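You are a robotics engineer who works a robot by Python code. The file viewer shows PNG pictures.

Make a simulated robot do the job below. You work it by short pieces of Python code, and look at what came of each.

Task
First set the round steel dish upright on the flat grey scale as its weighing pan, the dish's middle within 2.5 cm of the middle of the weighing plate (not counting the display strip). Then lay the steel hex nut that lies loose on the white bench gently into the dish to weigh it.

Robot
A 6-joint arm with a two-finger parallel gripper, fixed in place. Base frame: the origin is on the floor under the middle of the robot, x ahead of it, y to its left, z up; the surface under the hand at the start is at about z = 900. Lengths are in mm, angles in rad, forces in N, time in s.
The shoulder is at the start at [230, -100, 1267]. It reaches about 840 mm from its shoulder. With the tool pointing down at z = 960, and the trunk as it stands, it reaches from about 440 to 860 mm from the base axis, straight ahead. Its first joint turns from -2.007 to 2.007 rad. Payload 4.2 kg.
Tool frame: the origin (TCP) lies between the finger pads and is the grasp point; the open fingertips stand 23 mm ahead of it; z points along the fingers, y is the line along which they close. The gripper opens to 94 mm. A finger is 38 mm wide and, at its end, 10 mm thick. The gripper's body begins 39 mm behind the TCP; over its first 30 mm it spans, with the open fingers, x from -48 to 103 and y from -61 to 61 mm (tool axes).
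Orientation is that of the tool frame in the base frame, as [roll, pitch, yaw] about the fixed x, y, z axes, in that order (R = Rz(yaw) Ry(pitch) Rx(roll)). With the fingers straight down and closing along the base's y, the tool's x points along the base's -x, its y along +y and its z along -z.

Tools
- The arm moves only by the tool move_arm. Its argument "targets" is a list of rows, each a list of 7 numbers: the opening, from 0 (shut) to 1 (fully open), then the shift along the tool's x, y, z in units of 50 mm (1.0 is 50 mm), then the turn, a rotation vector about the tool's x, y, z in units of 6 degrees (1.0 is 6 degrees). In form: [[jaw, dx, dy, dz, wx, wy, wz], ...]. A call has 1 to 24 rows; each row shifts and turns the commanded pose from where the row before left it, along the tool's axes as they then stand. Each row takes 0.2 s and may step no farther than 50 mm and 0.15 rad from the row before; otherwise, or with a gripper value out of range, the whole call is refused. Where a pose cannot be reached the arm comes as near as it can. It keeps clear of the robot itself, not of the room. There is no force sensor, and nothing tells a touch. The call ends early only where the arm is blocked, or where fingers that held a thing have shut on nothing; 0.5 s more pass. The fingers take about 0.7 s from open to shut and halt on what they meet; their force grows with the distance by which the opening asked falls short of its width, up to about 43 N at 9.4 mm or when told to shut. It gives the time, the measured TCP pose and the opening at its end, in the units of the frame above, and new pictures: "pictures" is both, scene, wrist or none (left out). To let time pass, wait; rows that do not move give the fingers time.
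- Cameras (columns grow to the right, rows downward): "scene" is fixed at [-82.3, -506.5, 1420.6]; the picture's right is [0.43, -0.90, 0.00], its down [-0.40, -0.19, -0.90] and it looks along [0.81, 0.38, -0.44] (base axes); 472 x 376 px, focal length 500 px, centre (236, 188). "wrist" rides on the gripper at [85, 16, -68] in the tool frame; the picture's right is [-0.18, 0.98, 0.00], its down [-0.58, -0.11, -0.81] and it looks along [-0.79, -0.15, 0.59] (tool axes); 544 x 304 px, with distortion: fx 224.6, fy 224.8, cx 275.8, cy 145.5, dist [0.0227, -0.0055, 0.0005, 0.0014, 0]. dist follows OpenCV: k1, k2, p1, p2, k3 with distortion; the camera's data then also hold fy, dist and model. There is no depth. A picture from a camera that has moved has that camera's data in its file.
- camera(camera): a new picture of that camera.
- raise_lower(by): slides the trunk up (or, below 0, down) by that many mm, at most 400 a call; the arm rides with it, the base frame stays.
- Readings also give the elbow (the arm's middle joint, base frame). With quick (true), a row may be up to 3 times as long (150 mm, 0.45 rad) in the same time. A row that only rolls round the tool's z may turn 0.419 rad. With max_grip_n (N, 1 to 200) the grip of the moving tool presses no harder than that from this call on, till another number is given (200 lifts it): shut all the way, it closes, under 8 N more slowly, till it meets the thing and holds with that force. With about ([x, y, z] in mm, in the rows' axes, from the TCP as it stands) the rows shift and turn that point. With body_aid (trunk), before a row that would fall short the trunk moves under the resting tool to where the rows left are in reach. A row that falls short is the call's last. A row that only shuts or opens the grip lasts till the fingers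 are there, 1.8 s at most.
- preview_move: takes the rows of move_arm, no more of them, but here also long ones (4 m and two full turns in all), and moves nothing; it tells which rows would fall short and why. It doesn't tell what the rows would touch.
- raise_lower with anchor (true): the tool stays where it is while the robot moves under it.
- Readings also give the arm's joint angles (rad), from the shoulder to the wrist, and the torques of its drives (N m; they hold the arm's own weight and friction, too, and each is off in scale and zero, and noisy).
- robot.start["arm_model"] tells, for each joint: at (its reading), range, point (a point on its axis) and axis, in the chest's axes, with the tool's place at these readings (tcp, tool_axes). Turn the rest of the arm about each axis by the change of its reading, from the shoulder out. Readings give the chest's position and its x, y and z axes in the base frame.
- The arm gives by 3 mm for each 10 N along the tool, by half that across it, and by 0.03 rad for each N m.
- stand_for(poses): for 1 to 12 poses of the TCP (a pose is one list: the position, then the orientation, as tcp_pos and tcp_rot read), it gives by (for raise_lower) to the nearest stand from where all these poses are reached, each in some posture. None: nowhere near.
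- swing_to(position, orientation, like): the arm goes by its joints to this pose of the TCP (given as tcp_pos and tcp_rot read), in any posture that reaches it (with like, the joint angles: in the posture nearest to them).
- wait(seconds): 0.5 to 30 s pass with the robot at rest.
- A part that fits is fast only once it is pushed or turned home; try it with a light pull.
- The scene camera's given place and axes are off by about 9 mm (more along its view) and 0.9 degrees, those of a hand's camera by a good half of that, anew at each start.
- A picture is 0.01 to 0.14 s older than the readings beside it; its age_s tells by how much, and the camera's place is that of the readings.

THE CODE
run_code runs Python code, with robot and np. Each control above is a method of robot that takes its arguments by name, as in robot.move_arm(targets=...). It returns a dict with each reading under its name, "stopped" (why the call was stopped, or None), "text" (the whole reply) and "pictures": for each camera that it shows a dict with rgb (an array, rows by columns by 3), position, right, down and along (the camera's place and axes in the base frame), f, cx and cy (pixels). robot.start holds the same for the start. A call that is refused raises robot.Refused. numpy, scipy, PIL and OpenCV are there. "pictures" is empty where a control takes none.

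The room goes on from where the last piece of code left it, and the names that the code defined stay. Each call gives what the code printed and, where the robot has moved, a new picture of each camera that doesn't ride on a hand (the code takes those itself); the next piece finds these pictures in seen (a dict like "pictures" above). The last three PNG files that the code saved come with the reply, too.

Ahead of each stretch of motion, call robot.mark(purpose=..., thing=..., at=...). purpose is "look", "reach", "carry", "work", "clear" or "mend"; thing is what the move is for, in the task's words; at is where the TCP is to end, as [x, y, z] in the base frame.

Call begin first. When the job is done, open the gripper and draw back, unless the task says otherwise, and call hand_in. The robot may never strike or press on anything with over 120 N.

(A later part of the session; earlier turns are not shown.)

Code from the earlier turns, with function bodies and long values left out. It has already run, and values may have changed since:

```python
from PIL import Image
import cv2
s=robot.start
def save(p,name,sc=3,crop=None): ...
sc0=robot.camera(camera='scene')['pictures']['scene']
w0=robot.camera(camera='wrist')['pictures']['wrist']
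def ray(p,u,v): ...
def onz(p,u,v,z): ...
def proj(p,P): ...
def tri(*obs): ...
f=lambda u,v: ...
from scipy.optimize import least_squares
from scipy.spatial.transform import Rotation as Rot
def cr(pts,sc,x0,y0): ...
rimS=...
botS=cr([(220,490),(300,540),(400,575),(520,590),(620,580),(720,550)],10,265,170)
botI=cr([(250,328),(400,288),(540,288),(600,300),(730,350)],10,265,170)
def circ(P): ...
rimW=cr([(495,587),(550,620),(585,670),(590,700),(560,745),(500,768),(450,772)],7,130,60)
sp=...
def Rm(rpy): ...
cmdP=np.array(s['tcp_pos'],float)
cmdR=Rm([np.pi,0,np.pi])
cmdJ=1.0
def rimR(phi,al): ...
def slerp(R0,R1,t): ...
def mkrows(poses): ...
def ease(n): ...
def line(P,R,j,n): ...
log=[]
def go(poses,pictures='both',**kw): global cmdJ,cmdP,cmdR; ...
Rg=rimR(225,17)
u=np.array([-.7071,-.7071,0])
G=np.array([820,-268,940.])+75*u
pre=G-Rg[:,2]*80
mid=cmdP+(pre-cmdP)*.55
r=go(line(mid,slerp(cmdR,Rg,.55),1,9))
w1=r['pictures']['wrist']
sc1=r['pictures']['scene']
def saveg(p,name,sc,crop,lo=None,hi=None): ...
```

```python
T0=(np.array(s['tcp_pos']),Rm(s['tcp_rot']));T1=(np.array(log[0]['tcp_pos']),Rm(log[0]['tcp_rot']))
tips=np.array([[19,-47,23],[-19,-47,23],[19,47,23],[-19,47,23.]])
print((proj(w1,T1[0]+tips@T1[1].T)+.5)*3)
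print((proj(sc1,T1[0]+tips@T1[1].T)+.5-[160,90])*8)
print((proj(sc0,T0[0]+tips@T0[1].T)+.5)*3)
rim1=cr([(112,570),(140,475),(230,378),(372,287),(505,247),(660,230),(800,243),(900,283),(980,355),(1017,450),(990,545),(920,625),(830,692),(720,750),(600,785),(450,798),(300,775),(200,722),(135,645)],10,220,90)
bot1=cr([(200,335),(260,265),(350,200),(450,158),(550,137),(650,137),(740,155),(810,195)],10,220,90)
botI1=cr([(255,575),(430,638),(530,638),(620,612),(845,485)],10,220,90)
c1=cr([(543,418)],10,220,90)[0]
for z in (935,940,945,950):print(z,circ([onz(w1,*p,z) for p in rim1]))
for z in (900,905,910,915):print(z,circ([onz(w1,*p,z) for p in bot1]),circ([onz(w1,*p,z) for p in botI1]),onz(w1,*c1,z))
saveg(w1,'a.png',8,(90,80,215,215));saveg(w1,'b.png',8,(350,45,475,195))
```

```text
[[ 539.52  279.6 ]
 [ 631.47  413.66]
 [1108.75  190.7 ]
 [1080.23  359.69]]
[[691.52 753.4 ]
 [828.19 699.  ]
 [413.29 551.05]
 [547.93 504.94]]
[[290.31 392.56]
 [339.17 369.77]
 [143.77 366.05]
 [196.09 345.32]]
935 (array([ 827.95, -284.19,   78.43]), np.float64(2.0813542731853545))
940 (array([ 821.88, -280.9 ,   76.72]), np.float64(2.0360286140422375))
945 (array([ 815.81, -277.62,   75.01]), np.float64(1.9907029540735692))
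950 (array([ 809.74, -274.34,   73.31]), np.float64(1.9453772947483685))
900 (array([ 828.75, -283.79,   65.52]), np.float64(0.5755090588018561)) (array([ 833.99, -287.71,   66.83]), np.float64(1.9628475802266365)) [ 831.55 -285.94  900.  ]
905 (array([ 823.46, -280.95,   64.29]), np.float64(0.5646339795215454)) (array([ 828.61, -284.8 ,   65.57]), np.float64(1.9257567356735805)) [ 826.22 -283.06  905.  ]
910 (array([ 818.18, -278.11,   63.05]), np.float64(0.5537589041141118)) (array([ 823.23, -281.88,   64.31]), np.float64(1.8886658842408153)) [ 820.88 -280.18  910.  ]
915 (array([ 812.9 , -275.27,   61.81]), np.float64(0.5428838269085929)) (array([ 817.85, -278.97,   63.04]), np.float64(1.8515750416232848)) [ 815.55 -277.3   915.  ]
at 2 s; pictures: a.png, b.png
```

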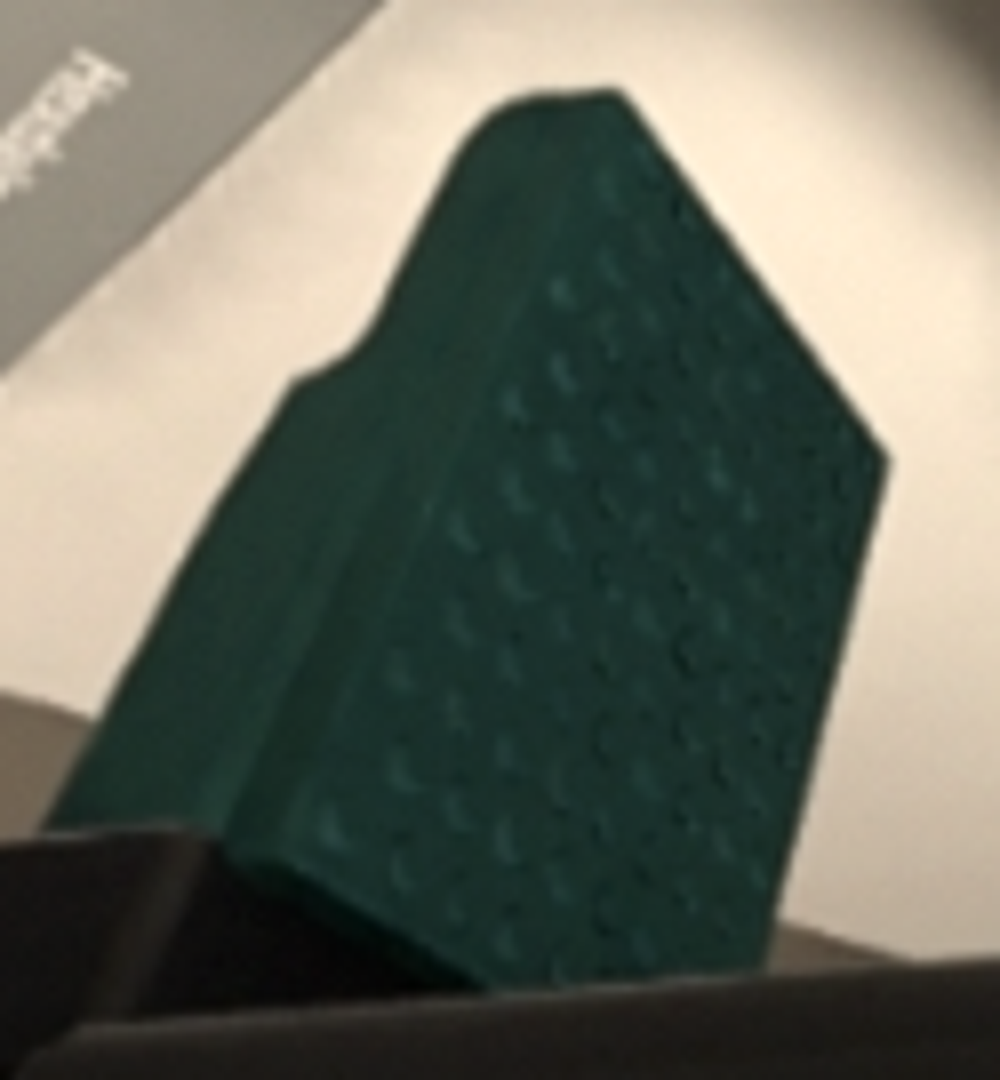

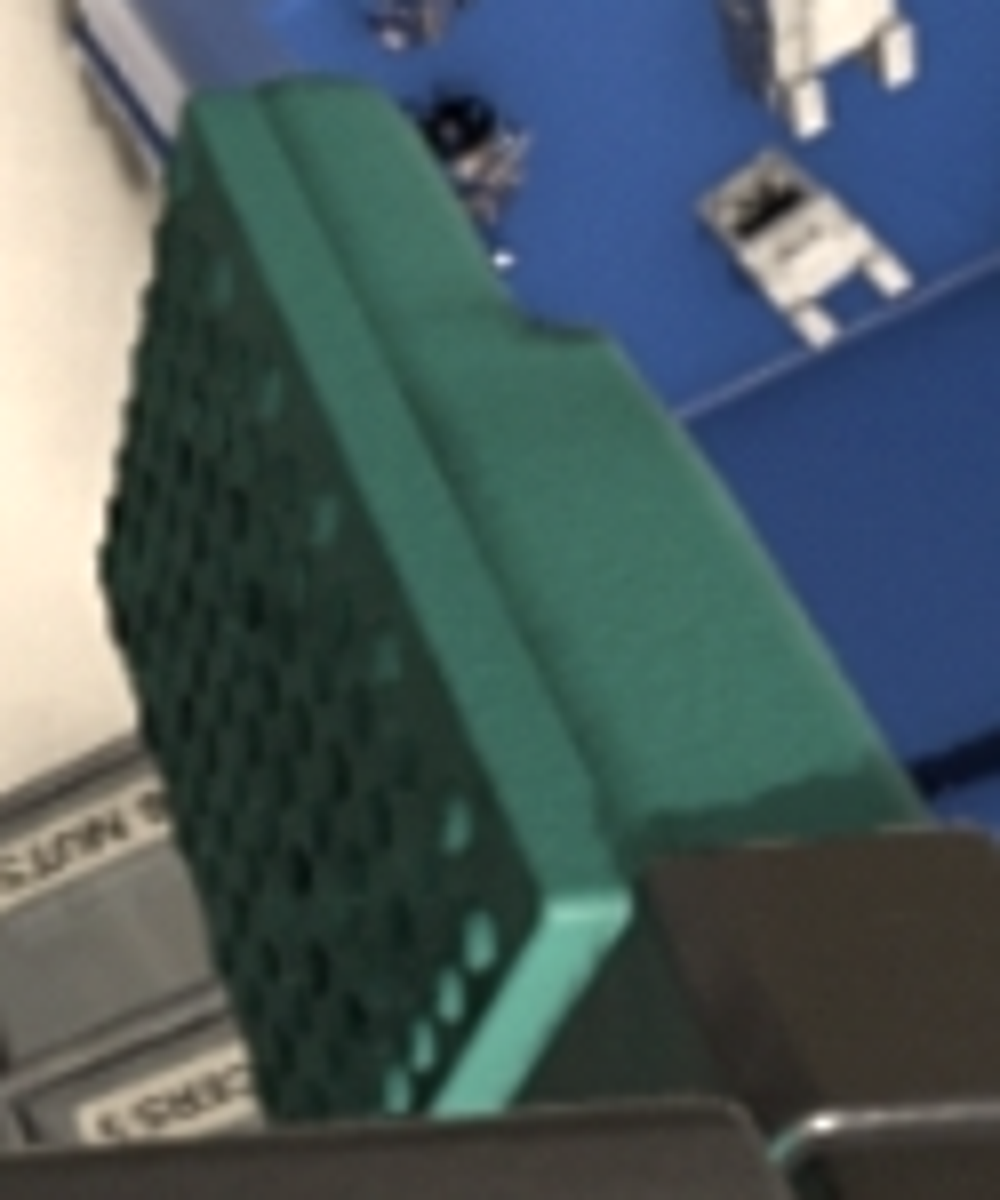

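```python
def camT(p,T):
    P,R=T;return R.T@(p['position']-P),R.T@np.c_[p['right'],p['down'],p['along']]
print(camT(w0,T0),camT(w1,T1))
def adj(p,d):
    # offset in the camera's own axes
    C=np.c_[p['right'],p['down'],p['along']];q=dict(p)
    q['position']=p['position']+C@d[:3];C=C@Rot.from_rotvec(np.radians(d[3:6])).as_matrix()
    q['right'],q['down'],q['along']=C.T;return q
g=lambda u,v,sc,x0,y0:cr([(u,v)],sc,x0,y0)[0]
views={'s':sc0,'w0':w0,'w1':w1}
pts={
'logo':{'s':g(709,406,7,240,225),'w0':f(216,262),'w1':f(285,291)},
'binc':{'s':g(492,1015,8,160,90),'w0':g(793,368,7,130,60),'w1':f(1058,68)},
'nut':{'s':g(765,1222,8,160,90),'w1':g(420,475,20,223,15),'w0':g(362,262,7,130,60)},
'labBR':{'s':g(417,900,8,160,90),'w1':f(1135,68),'w0':g(828,428,7,130,60)},
'labTR':{'s':g(417,812,8,160,90),'w1':f(1167,103),'w0':g(822,492,7,130,60)},
'binl':{'s':g(35,915,8,160,90),'w0':f(917,312)},
'r1':{'s':f(443,704),'w0':f(738,131)},'r2':{'s':f(545,733),'w0':f(607,156)},'r3':{'s':f(523,754),'w0':f(584,103)},'r4':{'s':f(424,724),'w0':f(722,77)},
'handle':{'s':f(413,451),'w0':f(870,408)},
'l3':{'s':f(1118,549),'w1':f(853,553)},'l2':{'s':f(997,528),'w1':f(962,505),'w0':f(640,540)},
}
tipW=[g(620,88,8,90,80),g(890,460,8,90,80),g(192,95,8,350,45),g(100,585,8,350,45)]
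tipS=[(T1,2,g(357,545,8,160,90)),(T1,3,g(487,500,8,160,90))]
rims={'s':rimS,'w0':rimW,'w1':rim1};bots={'s':botS,'w1':bot1};cens={'w1':c1}
def BA(show=True):
    names=list(pts)
    x0=np.r_[np.zeros(12),19,47.5,23,820,-275,942,75,908,63,np.concatenate([tri(*[(views[k],*uv) for k,uv in pts[n].items()])[0] for n in names])]
    def res(x,parts=False):
        V={k:adj(p,x[:6] if k=='s' else x[6:12]) for k,p in views.items()}
        o={}
        o['prior']=np.r_[x[:3]/[5,5,9],x[3:6]/.6,x[6:9]/[3,3,5],x[9:12]/.35,(x[12:15]-[18.5,47.7,22.7])/[.7,.7,.6]]
        a,b,c=x[12:15];tp=np.array([[a,-b,c],[-a,-b,c],[a,b,c],[-a,b,c]])
        o['tipW']=(proj(V['w1'],T1[0]+tp@T1[1].T)-tipW).ravel()/.7
        o['tipS']=np.concatenate([proj(V['s'],T[0]+T[1]@tp[i])[0]-uv for T,i,uv in tipS])/.7
        cx,cy,zr,rr,zb,rb=x[15:21]
        for k,L in rims.items():o['rim'+k]=np.array([np.hypot(*(onz(V[k],*p,zr)[:2]-[cx,cy]))-rr for p in L])/(2 if k in('s','w0') else 1.2)
        for k,L in bots.items():o['bot'+k]=np.array([np.hypot(*(onz(V[k],*p,zb)[:2]-[cx,cy]))-rb for p in L])/(2 if k=='s' else 1.2)
        for k,p in cens.items():o['cen'+k]=(proj(V[k],np.array([cx,cy,zb+1.5]))[0]-p)/.8
        for i,n in enumerate(names):
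            o[n]=np.concatenate([proj(V[k],x[21+3*i:24+3*i])[0]-uv for k,uv in pts[n].items()])/.5
        return (o,V) if parts else np.concatenate(list(o.values()))
    r=least_squares(res,x0,loss='soft_l1');x=r.x;o,V=res(x,True)
    sd=np.sqrt(np.diag(np.linalg.inv(r.jac.T@r.jac)))
    print('scene',x[:6],'wrist',x[6:12],'tip',x[12:15]);print('dish',x[15:21],sd[15:21])
    for i,n in enumerate(names):print(n,x[21+3*i:24+3*i],sd[21+3*i:24+3*i],o[n]*.5)
    if show:
        for k in o:
            if k not in names:print(k,o[k])
    return x,V
X,V=BA()
```

```text
(array([ 85.31,  16.49, -67.89]), array([[-0.18, -0.58, -0.79],
       [ 0.98, -0.11, -0.15],
       [ 0.  , -0.81,  0.59]])) (array([ 86.59,  16.76, -67.96]), array([[-0.18, -0.58, -0.79],
       [ 0.98, -0.11, -0.15],
       [ 0.  , -0.81,  0.59]]))
scene [ 3.63 -8.18  4.27 -0.54  0.56  0.4 ] wrist [1.87 0.32 7.48 0.12 0.12 0.2 ] tip [18.65 47.86 22.74]
dish [ 819.76 -276.4   942.84   74.31  911.28   62.59] [1.99 1.06 1.96 0.5  2.21 1.14]
logo [ 600.56 -387.12  919.24] [1.1  1.35 1.91] [ 0.2  -0.15  0.01  0.13 -0.03 -0.26]
binc [738.67 -99.81 902.82] [2.04 0.92 2.42] [-0.17  0.22 -0.21 -0.02  0.13  0.12]
nut [ 666.55 -207.3   910.18] [1.42 0.79 2.03] [-0.03  0.08  0.35  0.03 -0.77 -0.16]
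labBR [732.06 -82.85 937.67] [1.96 0.92 2.24] [ 0.16 -0.29 -0.12 -0.11  0.2  -0.01]
labTR [731.42 -83.04 962.93] [1.86 0.88 2.01] [-0.19 -0.05 -0.03  0.11  0.03 -0.18]
binl [739.72  39.83 901.84] [3.17 1.4  2.92] [ 0.15 -0.19  0.06 -0.24]
r1 [564.73 -37.01 942.97] [1.64 0.9  2.06] [ 0.36 -0.3   0.11 -0.33]
r2 [ 566.52 -107.04  939.97] [1.54 0.96 1.98] [ 0.36 -0.37  0.11 -0.44]
r3 [ 540.26 -106.5   939.81] [1.32 0.89 1.81] [-0.21  0.2  -0.07  0.22]
r4 [540.22 -37.72 941.68] [1.66 0.94 2.23] [-0.6   0.39 -0.15  0.43]
handle [ 627.18   14.15 1075.95] [1.88 0.78 1.72] [-0.    0.01 -0.    0.  ]
l3 [ 978.46 -364.12  927.07] [4.35 2.02 3.57] [-0.12  0.64  0.14  0.64]
l2 [ 982.42 -270.1   926.37] [4.41 1.68 3.06] [-0.07 -0.05 -0.21  0.32  0.36 -0.36]
prior [ 0.73 -1.64  0.47 -0.9   0.94  0.66  0.62  0.11  1.5   0.35  0.34  0.58
  0.22  0.22  0.06]
tipW [-0.41 -0.16  0.72  0.46 -0.38  0.63  0.5  -0.62]
tipS [-0.6   0.5  -0.05  0.11]
rims [ 0.42  0.17 -0.34  0.8   1.63  0.05 -0.82 -0.1   0.32  0.66  0.87  0.74
  0.19 -0.16]
rimw0 [-0.05  0.53 -0.19 -0.1  -0.13 -0.33 -0.98]
rimw1 [ 0.1  -0.07 -0.88  0.   -0.28 -0.24  0.2  -0.09 -0.4   0.38  0.11 -1.28
 -1.56  0.07  0.87  1.06  0.84 -0.3  -0.67]
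bots [ 0.56 -0.03  0.18  0.19 -0.56 -0.62]
botw1 [-0.06 -0.6  -0.31  0.07  0.44  0.43  0.52 -0.35]
cenw1 [-0.04 -0.12]
at 2 s; pictures: none, as the robot has not moved
```

```python
Rg=rimR(225,19)
G=np.array([819.8,-276.4,940.])+72.5*u
pre=G-Rg[:,2]*65
print(G,pre)
robot.mark(purpose='reach',thing='round steel dish',at=[float(x) for x in G])
r=go(line(pre,Rg,.45,9))
w2=r['pictures']['wrist'];sc2=r['pictures']['scene'];T2=(np.array(r['tcp_pos']),Rm(r['tcp_rot']))
save(w2,'w2.png');saveg(sc2,'c.png',8,(260,110,400,250))
```

```text
[ 768.54 -327.66  940.  ] [ 753.57 -342.63 1001.46]
clock: 4.6
tcp_pos: [754.2, -343.2, 1001.6]
tcp_rot: [2.815, 0.001, 2.352]
gripper_width: 42.2
joint angles: [0.581, 1.148, 0.0, 1.29, -0.389, 0.595, 0.443]
joint torques: [-0.16, -25.15, 0.01, -5.3, -0.57, -0.25, 0.0]
elbow: [507.0, -283.6, 1381.2]
joints allow a turn about the tool's z of: [2.443, -3.316]
trunk travel left (down, up): [-862.0, 128.0]
chest position: [230.0, 0.1, 1268.0]
chest axes: [[1.0, 0.0, 0.0], [0.0, 1.0, 0.0001], [0.0, -0.0001, 1.0]]
stopped None err [ 0.63 -0.57  0.14] [-0.24  0.16 -0.24]
at 5 s; pictures: scene, w2.png, c.png
```

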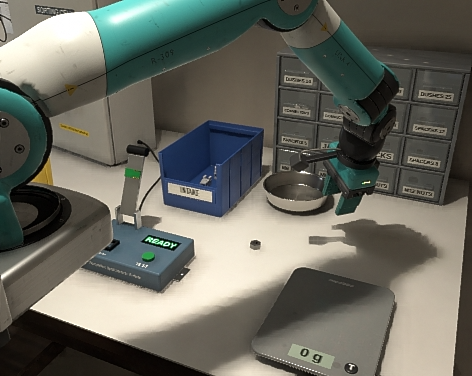

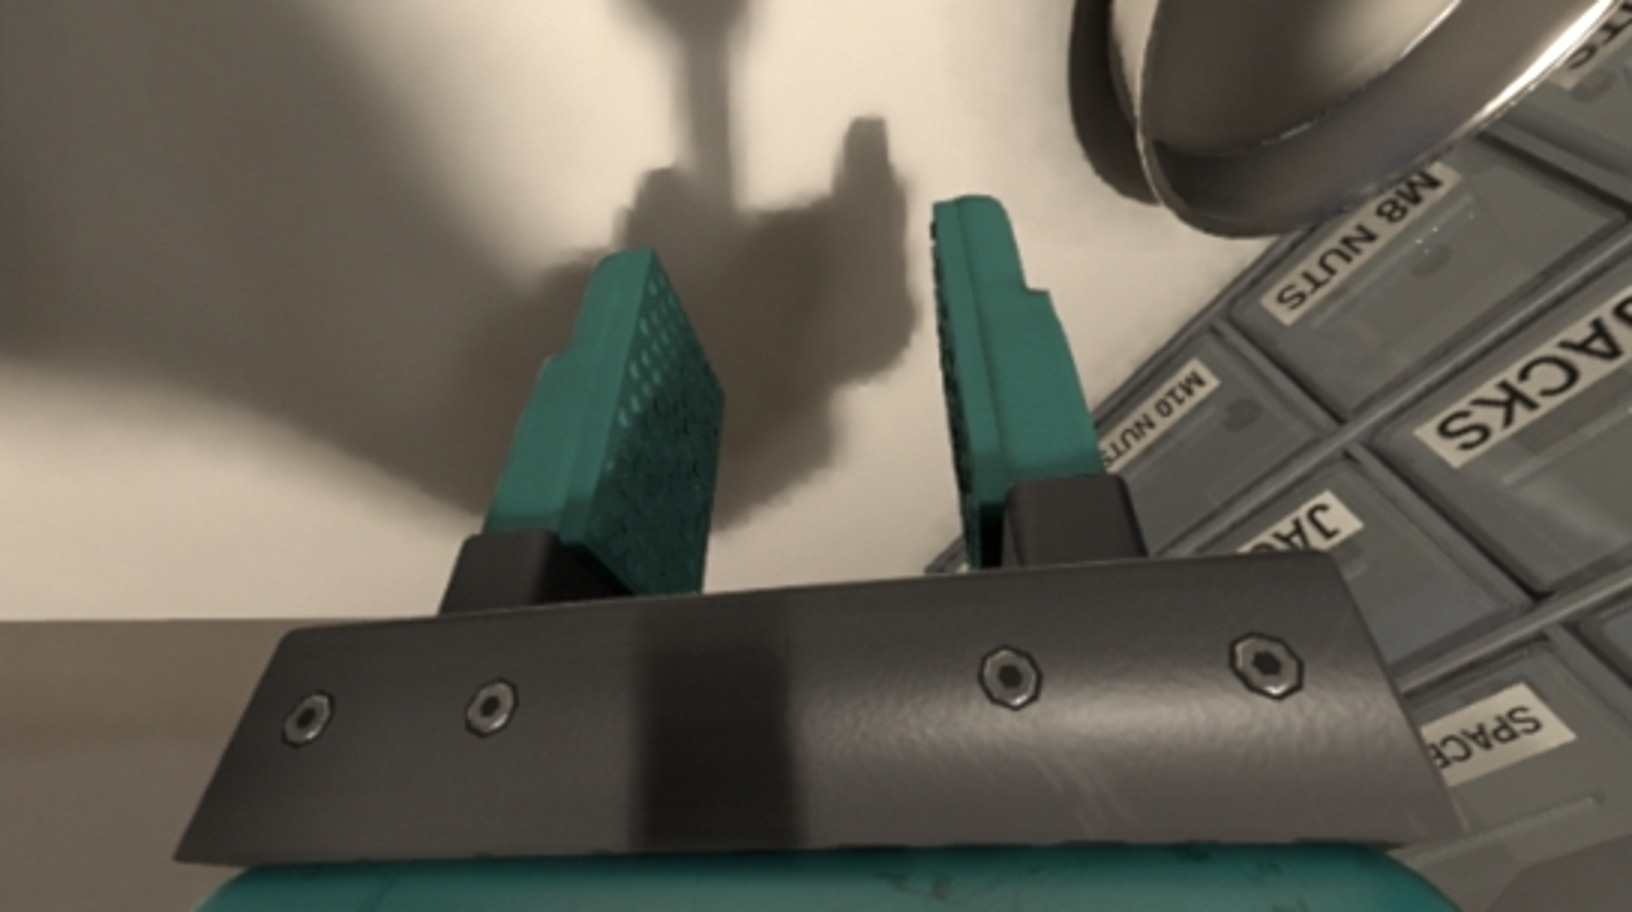

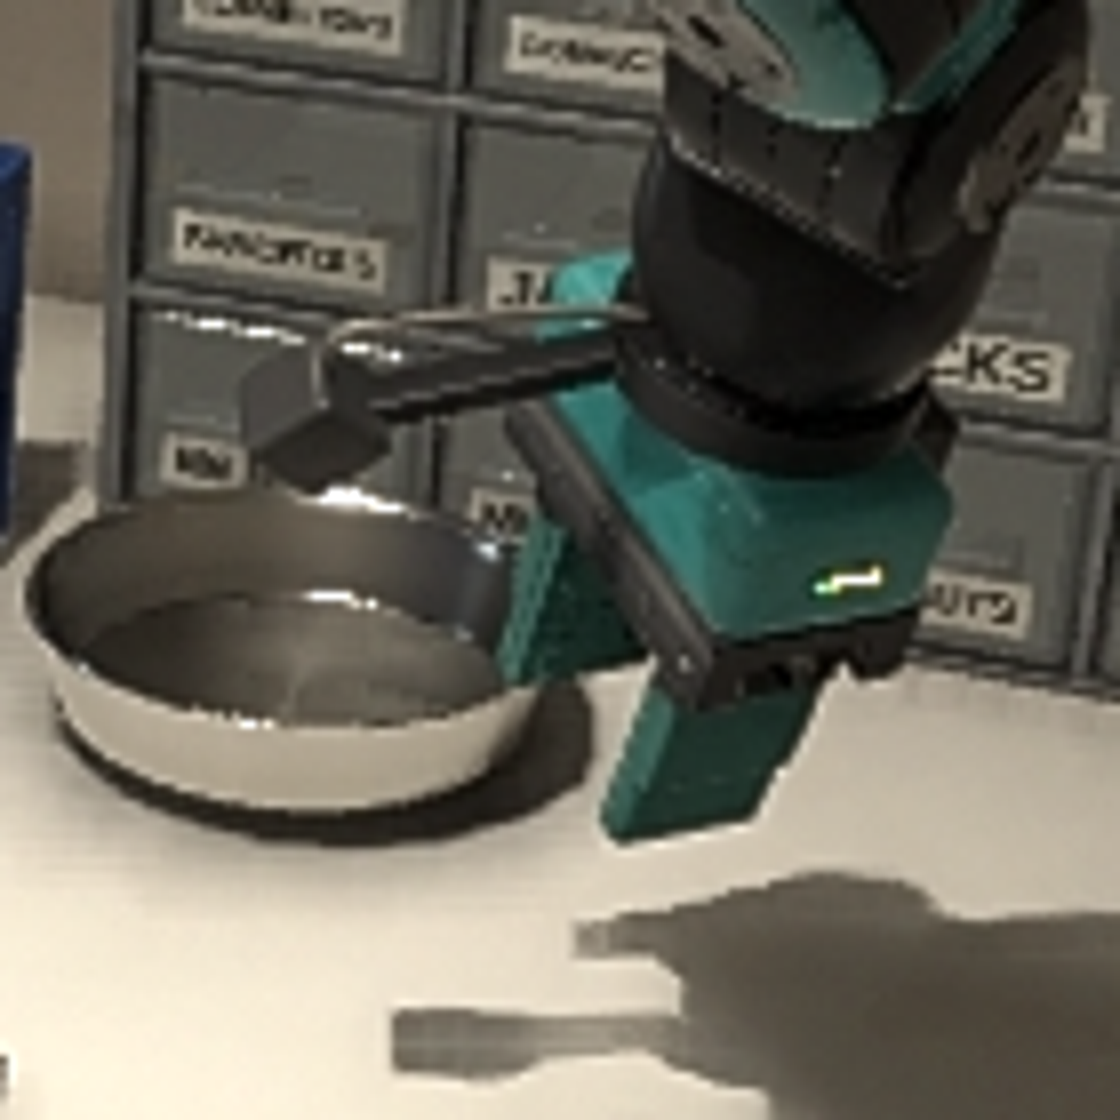

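```python
sc2b=robot.camera(camera='scene')['pictures']['scene'];w2b=robot.camera(camera='wrist')['pictures']['wrist']
save(sc2b,'s2.png')
d=np.abs(sc2b['rgb'].astype(int)-sc0['rgb']).max(2);d2=np.abs(sc2b['rgb'].astype(int)-sc2['rgb']).max(2)
Image.fromarray(np.clip(np.hstack([d,d2])*3,0,255).astype(np.uint8)).resize((472*4,376*2)).save('d.png')
print(np.abs(w2b['rgb'].astype(int)-w2['rgb'])[:90,340:].mean(),w2['position'],w2b['position'])
saveg(w2b,'a.png',7,(344,0,544,165))
```

```text
1.1015068990559187 [ 688.2 -285.5 1072.9] [ 688.2 -285.5 1072.9]
at 5 s; pictures: s2.png, d.png, a.png
```

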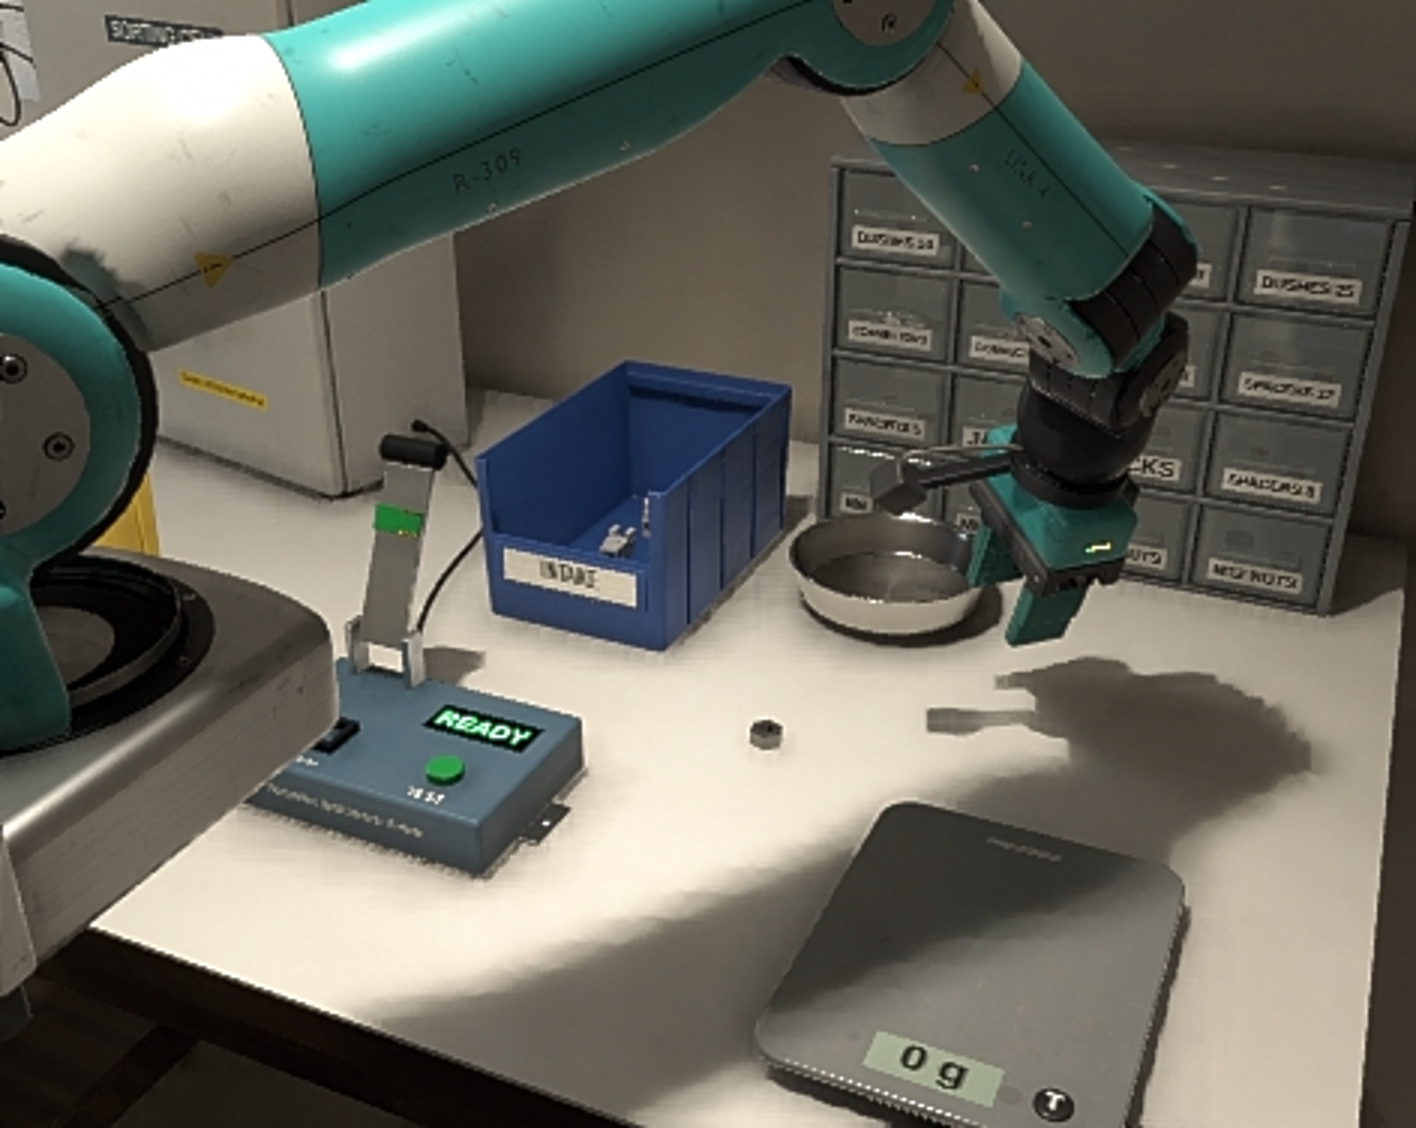

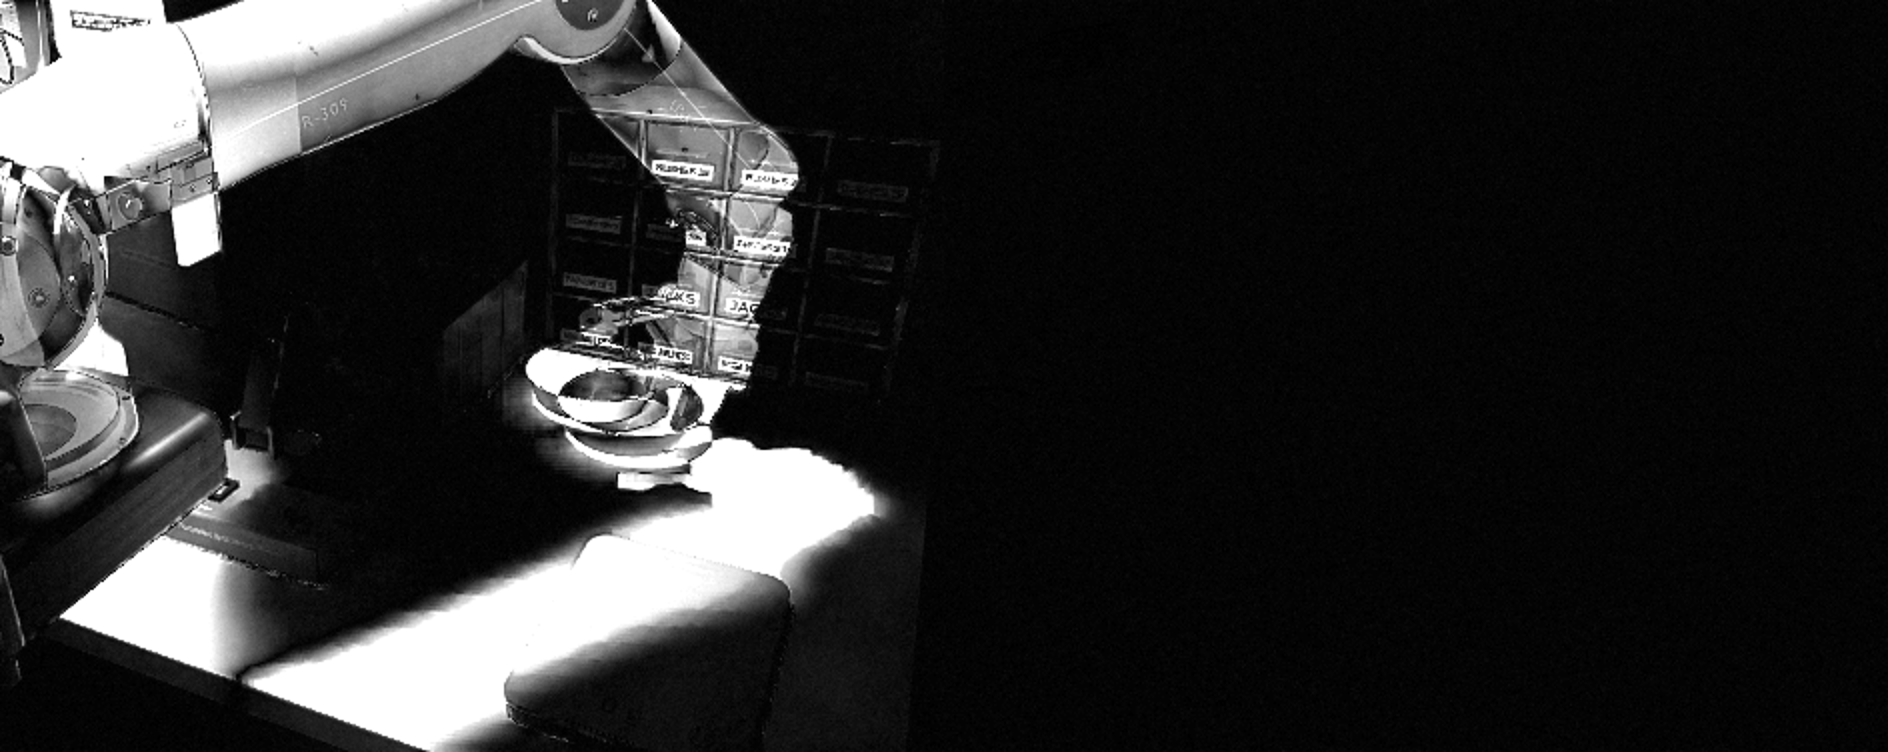

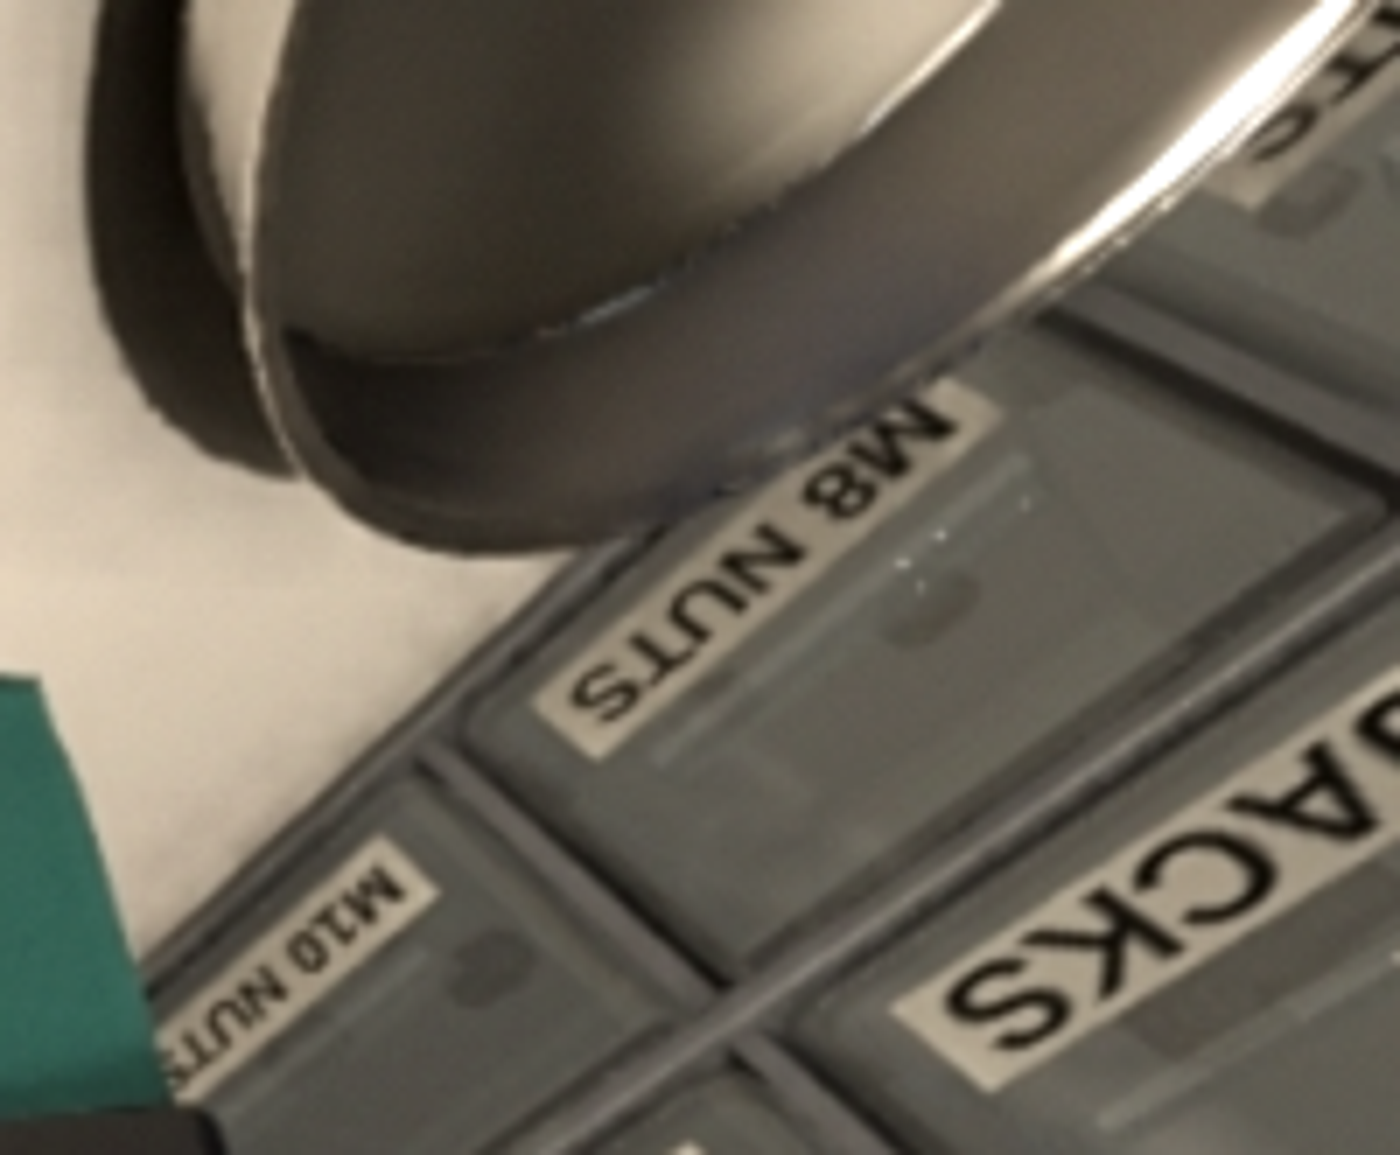

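```python
views['w2']=w2;views['s2']=sc2
rim2=cr([(292,10),(262,110),(245,220),(244,320),(265,410),(310,487),(390,540),(490,558),(600,542),(730,492),(950,370),(1120,245),(1250,138),(1365,22)],7,344,0)
bot2=cr([(183,10),(179,100),(186,180)],7,344,0)
botI2=cr([(330,350),(440,363),(550,332),(640,295),(780,200),(865,127),(990,10)],7,344,0)
rimS2=cr([(22,595),(50,545),(130,503),(230,489),(420,508),(490,538),(470,705),(350,727),(240,720),(130,692),(55,648)],8,260,110)
botS2=cr([(100,752),(180,790),(290,810),(380,806),(460,783)],8,260,110)
pts['l2BR']={'s':f(1037,545),'w2':g(531,698,7,344,0),'w1':f(919,516)}
pts['l2TR']={'s':f(1040,522),'w2':g(597,763,7,344,0),'w1':f(927,536)}
pts['l3BL']={'s':f(1074,556),'w2':g(385,832,7,344,0),'w1':f(886,531)}
pts['l3TL']={'s':f(1077,530),'w2':g(441,890,7,344,0),'w1':f(893,551)}
Vs=adj(sc0,X[:6]);Vw=adj(w2,X[6:12])
for z in (938,943,948):print(z,circ([onz(Vs,*p,z) for p in rimS2]),circ([onz(Vw,*p,z) for p in rim2]))
tipS=[(T1,47,1,1,g(357,545,8,160,90)),(T1,47,-1,1,g(487,500,8,160,90)),(T2,21.1,1,1,g(525,686,8,260,110)),(T2,21.1,1,-1,g(600,822,8,260,110))]
tipWs=[('w1',T1,47,1,-1,tipW[0]),('w1',T1,47,-1,-1,tipW[1]),('w1',T1,47,1,1,tipW[2]),('w1',T1,47,-1,1,tipW[3]),
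('w0',T0,47,1,-1,tipW[0]),('w0',T0,47,-1,-1,tipW[1]),('w0',T0,47,1,1,tipW[2]),('w0',T0,47,-1,1,tipW[3]),
('w2',T2,21.1,1,-1,f(652,249)),('w2',T2,21.1,-1,-1,f(725,397)),('w2',T2,21.1,1,1,f(934,204))]
rims={'s':(0,rimS),'w0':(0,rimW),'w1':(0,rim1),'w2':(1,rim2),'s2':(1,rimS2)};bots={'s':(0,botS),'w1':(0,bot1),'w2':(1,bot2),'s2':(1,botS2)}
def BA(show=True):
    names=list(pts);N=23
    x0=np.r_[np.zeros(12),19,.7,23,820,-275,875,-222,942,75,908,63,np.concatenate([tri(*[(views[k],*uv) for k,uv in pts[n].items()])[0] for n in names])]
    def res(x,parts=False):
        V={k:adj(p,x[:6] if k[0]=='s' else x[6:12]) for k,p in views.items()}
        o={}
        o['prior']=np.r_[x[:3]/[5,5,9],x[3:6]/.6,x[6:9]/[3,3,5],x[9:12]/.35,(x[12:15]-[18.5,.7,22.7])/[.7,.7,.6]]
        a,b,c=x[12:15]
        o['tipW']=np.concatenate([proj(V[k],T[0]+T[1]@[a*i,(h+b)*j,c])[0]-uv for k,T,h,i,j,uv in tipWs])/1.2
        o['tipS']=np.concatenate([proj(V['s'],T[0]+T[1]@[a*i,(h+b)*j,c])[0]-uv for T,h,i,j,uv in tipS])/.7
        C=x[15:19].reshape(2,2);zr,rr,zb,rb=x[19:23]
        for k,(i,L) in rims.items():o['rim'+k]=np.array([np.hypot(*(onz(V[k],*p,zr)[:2]-C[i]))-rr for p in L])/(2 if k in('s','w0','s2') else 1.2)
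        for k,(i,L) in bots.items():o['bot'+k]=np.array([np.hypot(*(onz(V[k],*p,zb)[:2]-C[i]))-rb for p in L])/(2 if k[0]=='s' else 1.2)
        o['cen']=(proj(V['w1'],np.array([*C[0],zb+1.5]))[0]-c1)/1.5
        for i,n in enumerate(names):
            o[n]=np.concatenate([proj(V[k],x[N+3*i:N+3+3*i])[0]-uv for k,uv in pts[n].items()])/.5
        return (o,V) if parts else np.concatenate(list(o.values()))
    r=least_squares(res,x0,loss='soft_l1');x=r.x;o,V=res(x,True)
    sd=np.sqrt(np.diag(np.linalg.inv(r.jac.T@r.jac)))
    print('scene',x[:6],'wrist',x[6:12],'tip',x[12:15]);print('dish',x[15:N],sd[15:N])
    for i,n in enumerate(names):print(n,x[N+3*i:N+3+3*i],sd[N+3*i:N+3+3*i],o[n]*.5)
    if show:
        for k in o:
            if k not in names:print(k,o[k])
    return x,V
X,V=BA()
for z in (905,910,915):print(z,circ([onz(V['w2'],*p,z) for p in botI2]))
```

```text
938 (array([ 879.5 , -215.73,   73.73]), np.float64(1.2880513933675815)) (array([ 880.98, -215.19,   80.64]), np.float64(1.1980883572158376))
943 (array([ 869.73, -218.71,   72.98]), np.float64(1.2748557752981782)) (array([ 873.86, -217.99,   77.57]), np.float64(1.152423772460736))
948 (array([ 859.97, -221.69,   72.22]), np.float64(1.2616601576364275)) (array([ 866.74, -220.79,   74.49]), np.float64(1.106759185499385))
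scene [ 1.48 -4.91  1.99 -0.31  0.71  0.44] wrist [ 1.95 -0.17  6.97 -0.01  0.02  0.17] tip [18.7   0.88 22.74]
dish [ 818.9  -276.8   872.46 -221.12  943.89   74.6   912.38   62.79] [1.45 0.76 1.69 0.79 1.31 0.38 1.52 1.  ]
logo [ 599.96 -387.71  919.6 ] [0.99 1.15 1.49] [ 0.31 -0.36  0.17 -0.18 -0.09 -0.14]
binc [ 737.53 -100.42  904.32] [1.98 0.83 2.22] [-0.35  0.28 -0.29 -0.14  0.16  0.24]
nut [ 666.01 -207.56  910.84] [1.26 0.72 1.68] [-0.15  0.08  0.32  0.16 -0.6  -0.37]
labBR [730.88 -83.46 939.01] [1.75 0.8  1.91] [-0.02 -0.17 -0.07  0.02  0.11 -0.14]
labTR [730.15 -83.6  964.22] [1.8  0.78 1.83] [-0.41  0.08  0.04  0.25 -0.07 -0.33]
binl [738.96  38.94 903.53] [2.9  1.31 2.6 ] [ 0.1  -0.12  0.04 -0.14]
r1 [564.25 -37.4  943.81] [1.63 0.88 2.09] [ 0.44 -0.36  0.13 -0.4 ]
r2 [ 566.02 -107.39  940.69] [1.56 1.   1.99] [ 0.44 -0.46  0.13 -0.56]
r3 [ 539.82 -106.81  940.44] [1.19 0.83 1.62] [-0.09  0.08 -0.03  0.09]
r4 [539.82 -38.1  942.41] [1.47 0.86 2.02] [-0.46  0.32 -0.13  0.35]
handle [ 626.37   13.81 1076.85] [1.83 0.74 1.65] [-0.05  0.09 -0.01  0.07]
l3 [ 978.92 -365.48  927.79] [3.57 1.44 3.49] [-0.13  0.83  0.15  0.85]
l2 [ 982.62 -271.27  927.58] [3.58 1.32 2.39] [-0.12  0.08 -0.18  0.76  0.42 -0.39]
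l2BR [ 980.08 -303.62  920.45] [3.81 1.01 2.24] [-0.32  0.03 -0.09  0.21  0.18 -0.09]
l2TR [ 984.71 -304.54  935.04] [3.85 1.04 2.21] [ 0.14  1.31  0.43  0.19 -0.26 -0.3 ]
l3BL [ 979.57 -333.57  920.56] [3.54 1.13 2.23] [ 0.19 -1.28 -0.18 -0.38  0.    0.15]
l3TL [ 981.45 -333.83  936.04] [4.32 1.19 2.33] [ 0.2   1.01  0.71  0.12 -0.55 -0.26]
prior [ 0.3  -0.98  0.22 -0.52  1.18  0.73  0.65 -0.06  1.39 -0.02  0.06  0.5
  0.28  0.26  0.06]
tipW [ 0.33  0.46  0.88  0.54 -0.25  1.15  0.32  0.1  -0.95 -0.91  0.08 -0.16
  0.29 -0.88  0.61 -0.99  0.21  0.54 -0.16  0.38 -1.26  0.6 ]
tipS [-0.61  0.79 -0.12  0.45 -0.89  0.66  0.89 -0.07]
rims [ 0.   -0.07 -0.25  1.21  2.14  0.48 -0.53  0.11  0.47  0.76  0.89  0.66
 -0.05 -0.56]
rimw0 [-0.56  0.07 -0.54 -0.34 -0.07  0.   -0.5 ]
rimw1 [-0.3  -0.35 -1.    0.04 -0.16 -0.09  0.32 -0.04 -0.49  0.08 -0.34 -1.83
 -2.16 -0.53  0.28  0.49  0.28 -0.84 -1.16]
rimw2 [-0.22  0.35  0.54  0.64  0.4   0.2  -0.11  0.01  0.01 -0.45  0.44  1.24
  2.54  2.11]
rims2 [ 0.62  0.04  0.27 -0.78 -1.5  -2.51 -0.49  0.56  0.33  0.3   0.16]
bots [ 0.19 -0.28  0.06  0.2  -0.48 -0.47]
botw1 [-0.24 -0.67 -0.27  0.18  0.58  0.57  0.63 -0.32]
botw2 [-0.33 -0.02  0.44]
bots2 [ 0.23 -0.01  0.17 -0.04 -0.41]
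cen [-0.04  0.04]
905 (array([ 884.3 , -216.19,   68.04]), np.float64(0.5789732776575107))
910 (array([ 878.5 , -218.38,   65.97]), np.float64(0.561338699046587))
915 (array([ 872.7 , -220.57,   63.9 ]), np.float64(0.5437041207690285))
at 5 s; pictures: none, as the robot has not moved
```

```python
G=np.array([872.5,-221.1,941.])+72*u
pre=G-Rg[:,2]*42
print(G,pre)
print(robot.preview_move(targets=mkrows(line(pre,Rg,.45,5)+[(G,Rg,.45)]))['text'])
robot.mark(purpose='reach',thing='round steel dish',at=[float(x) for x in G])
def bez(ctrl,R,j,n,rt=lambda t:t):
    C=[cmdP]+[np.array(c,float) for c in ctrl];out=[]
    for t in ease(n):
        Q=C
        while len(Q)>1:Q=[a+(b-a)*t for a,b in zip(Q,Q[1:])]
        out.append((Q[0],slerp(cmdR,R,rt(t)),cmdJ+(j-cmdJ)*rt(t)))
    return out
r=go(bez([G-Rg[:,2]*62,pre],Rg,.45,6))
w3=r['pictures']['wrist'];sc3=r['pictures']['scene'];T3=(np.array(r['tcp_pos']),Rm(r['tcp_rot']))
def overlay(p,d,name,sc,curves,crop=None):
    q=adj(p,d);crop=crop or (0,0,p['rgb'].shape[1],p['rgb'].shape[0])
    im=np.array(Image.fromarray(p['rgb']).crop(crop).resize(((crop[2]-crop[0])*sc,(crop[3]-crop[1])*sc),Image.BICUBIC))
    for P,col in curves:
        P=np.atleast_2d(P);P=P[(P-q['position'])@q['along']>20]
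        if len(P)==0: continue
        for a in (proj(q,P)+.5-crop[:2])*sc:
            if np.all(np.abs(a)<5000):cv2.circle(im,(int(a[0]),int(a[1])),2,col,-1)
    Image.fromarray(im).save(name)
def ring(c,r,z,n=72):
    a=np.linspace(0,2*np.pi,n,endpoint=False);return np.c_[c[0]+r*np.cos(a),c[1]+r*np.sin(a),np.full(n,z)]
cur=[(ring(X[17:19],X[20],X[19]),(255,0,0)),(ring(X[17:19],X[22],X[21]),(0,255,0))]
overlay(w3,X[6:12],'w3.png',3,cur);overlay(sc3,X[:6],'c.png',8,cur,(240,110,380,230))
```

```text
[ 821.59 -272.01  941.  ] [ 811.92 -281.68  980.71]
every row is in reach
clock: 6.1
tcp_pos: [811.8, -279.9, 980.0]
tcp_rot: [2.815, 0.001, 2.352]
gripper_width: 42.2
joint angles: [0.436, 1.26, 0.0, 1.103, -0.38, 0.625, 0.597]
joint torques: [0.25, -26.16, 0.11, -5.6, -0.67, -0.32, -0.02]
elbow: [542.2, -245.4, 1338.5]
joints allow a turn about the tool's z of: [2.269, -3.491]
trunk travel left (down, up): [-862.0, 128.0]
chest position: [230.1, 0.0, 1268.0]
chest axes: [[1.0, 0.0, -0.0001], [0.0, 1.0, 0.0001], [0.0001, -0.0001, 1.0]]
stopped None err [-0.12  1.78 -0.71] [-0.24  0.16 -0.24]
at 6 s; pictures: scene, w3.png, c.png
```

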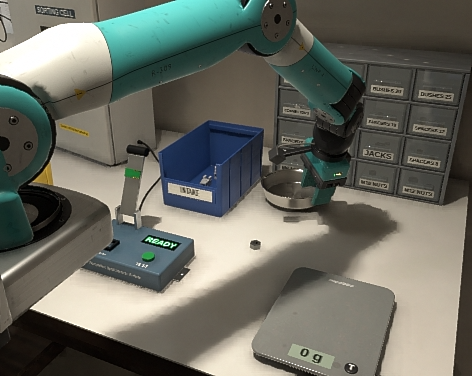

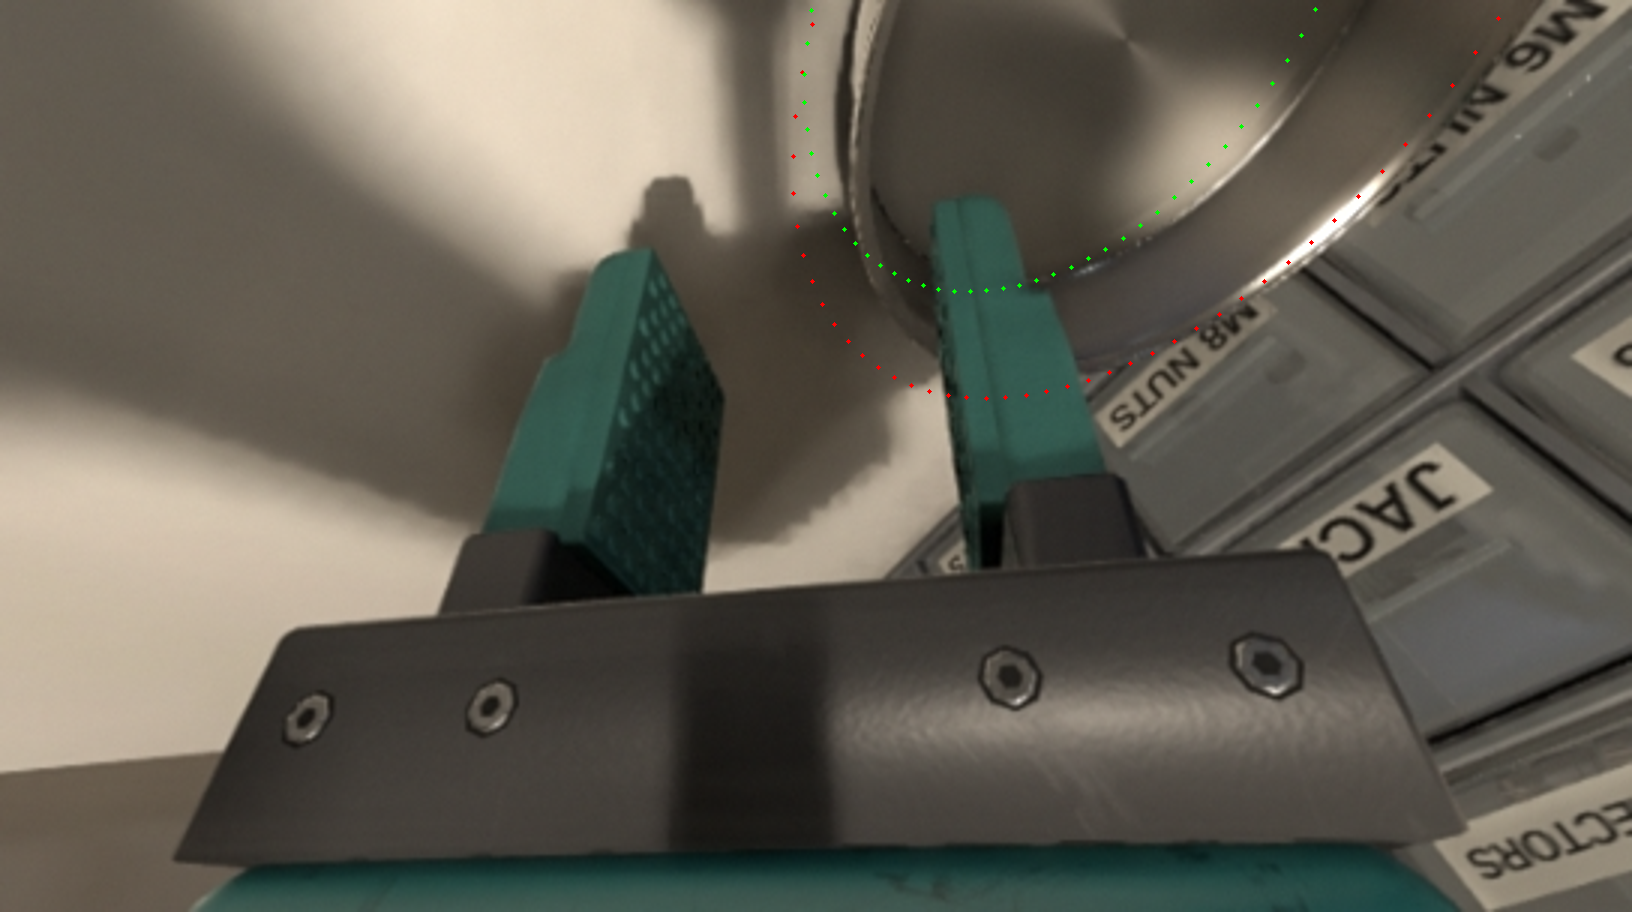

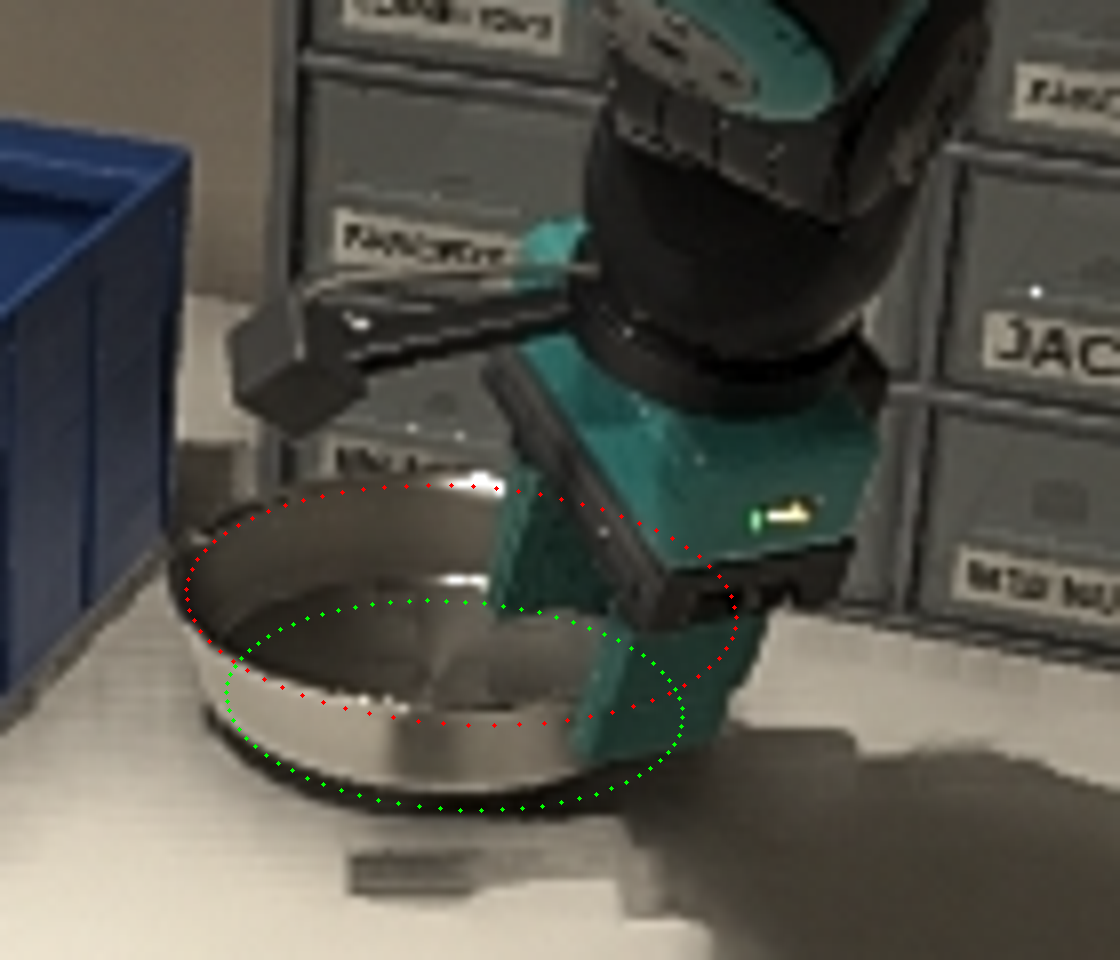

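```python
print(robot.wait(seconds=0.5)['text'][:120])
sc3b=robot.camera(camera='scene')['pictures']['scene'];w3b=robot.camera(camera='wrist')['pictures']['wrist']
print(np.abs(w3b['rgb'].astype(int)-w3['rgb'])[:130,270:].mean(),w3['position'],w3b['position'])
d=np.abs(w3b['rgb'].astype(int)-w3['rgb']).max(2)
Image.fromarray(np.clip(d*4,0,255).astype(np.uint8)).resize((1088,608)).save('d.png')
saveg(w3b,'a.png',6,(264,0,544,160));saveg(sc3b,'c.png',12,(250,155,345,225))
```

```text
clock: 6.6
tcp_pos: [811.9, -279.9, 980.0]
tcp_rot: [2.814, 0.005, 2.354]
gripper_width: 42.2
joint angles: [0.436, 1.26
4.287450870297586 [ 747.4 -224.9 1050.8] [ 747.5 -224.9 1050.8]
at 7 s; pictures: scene, d.png, a.png, c.png
```

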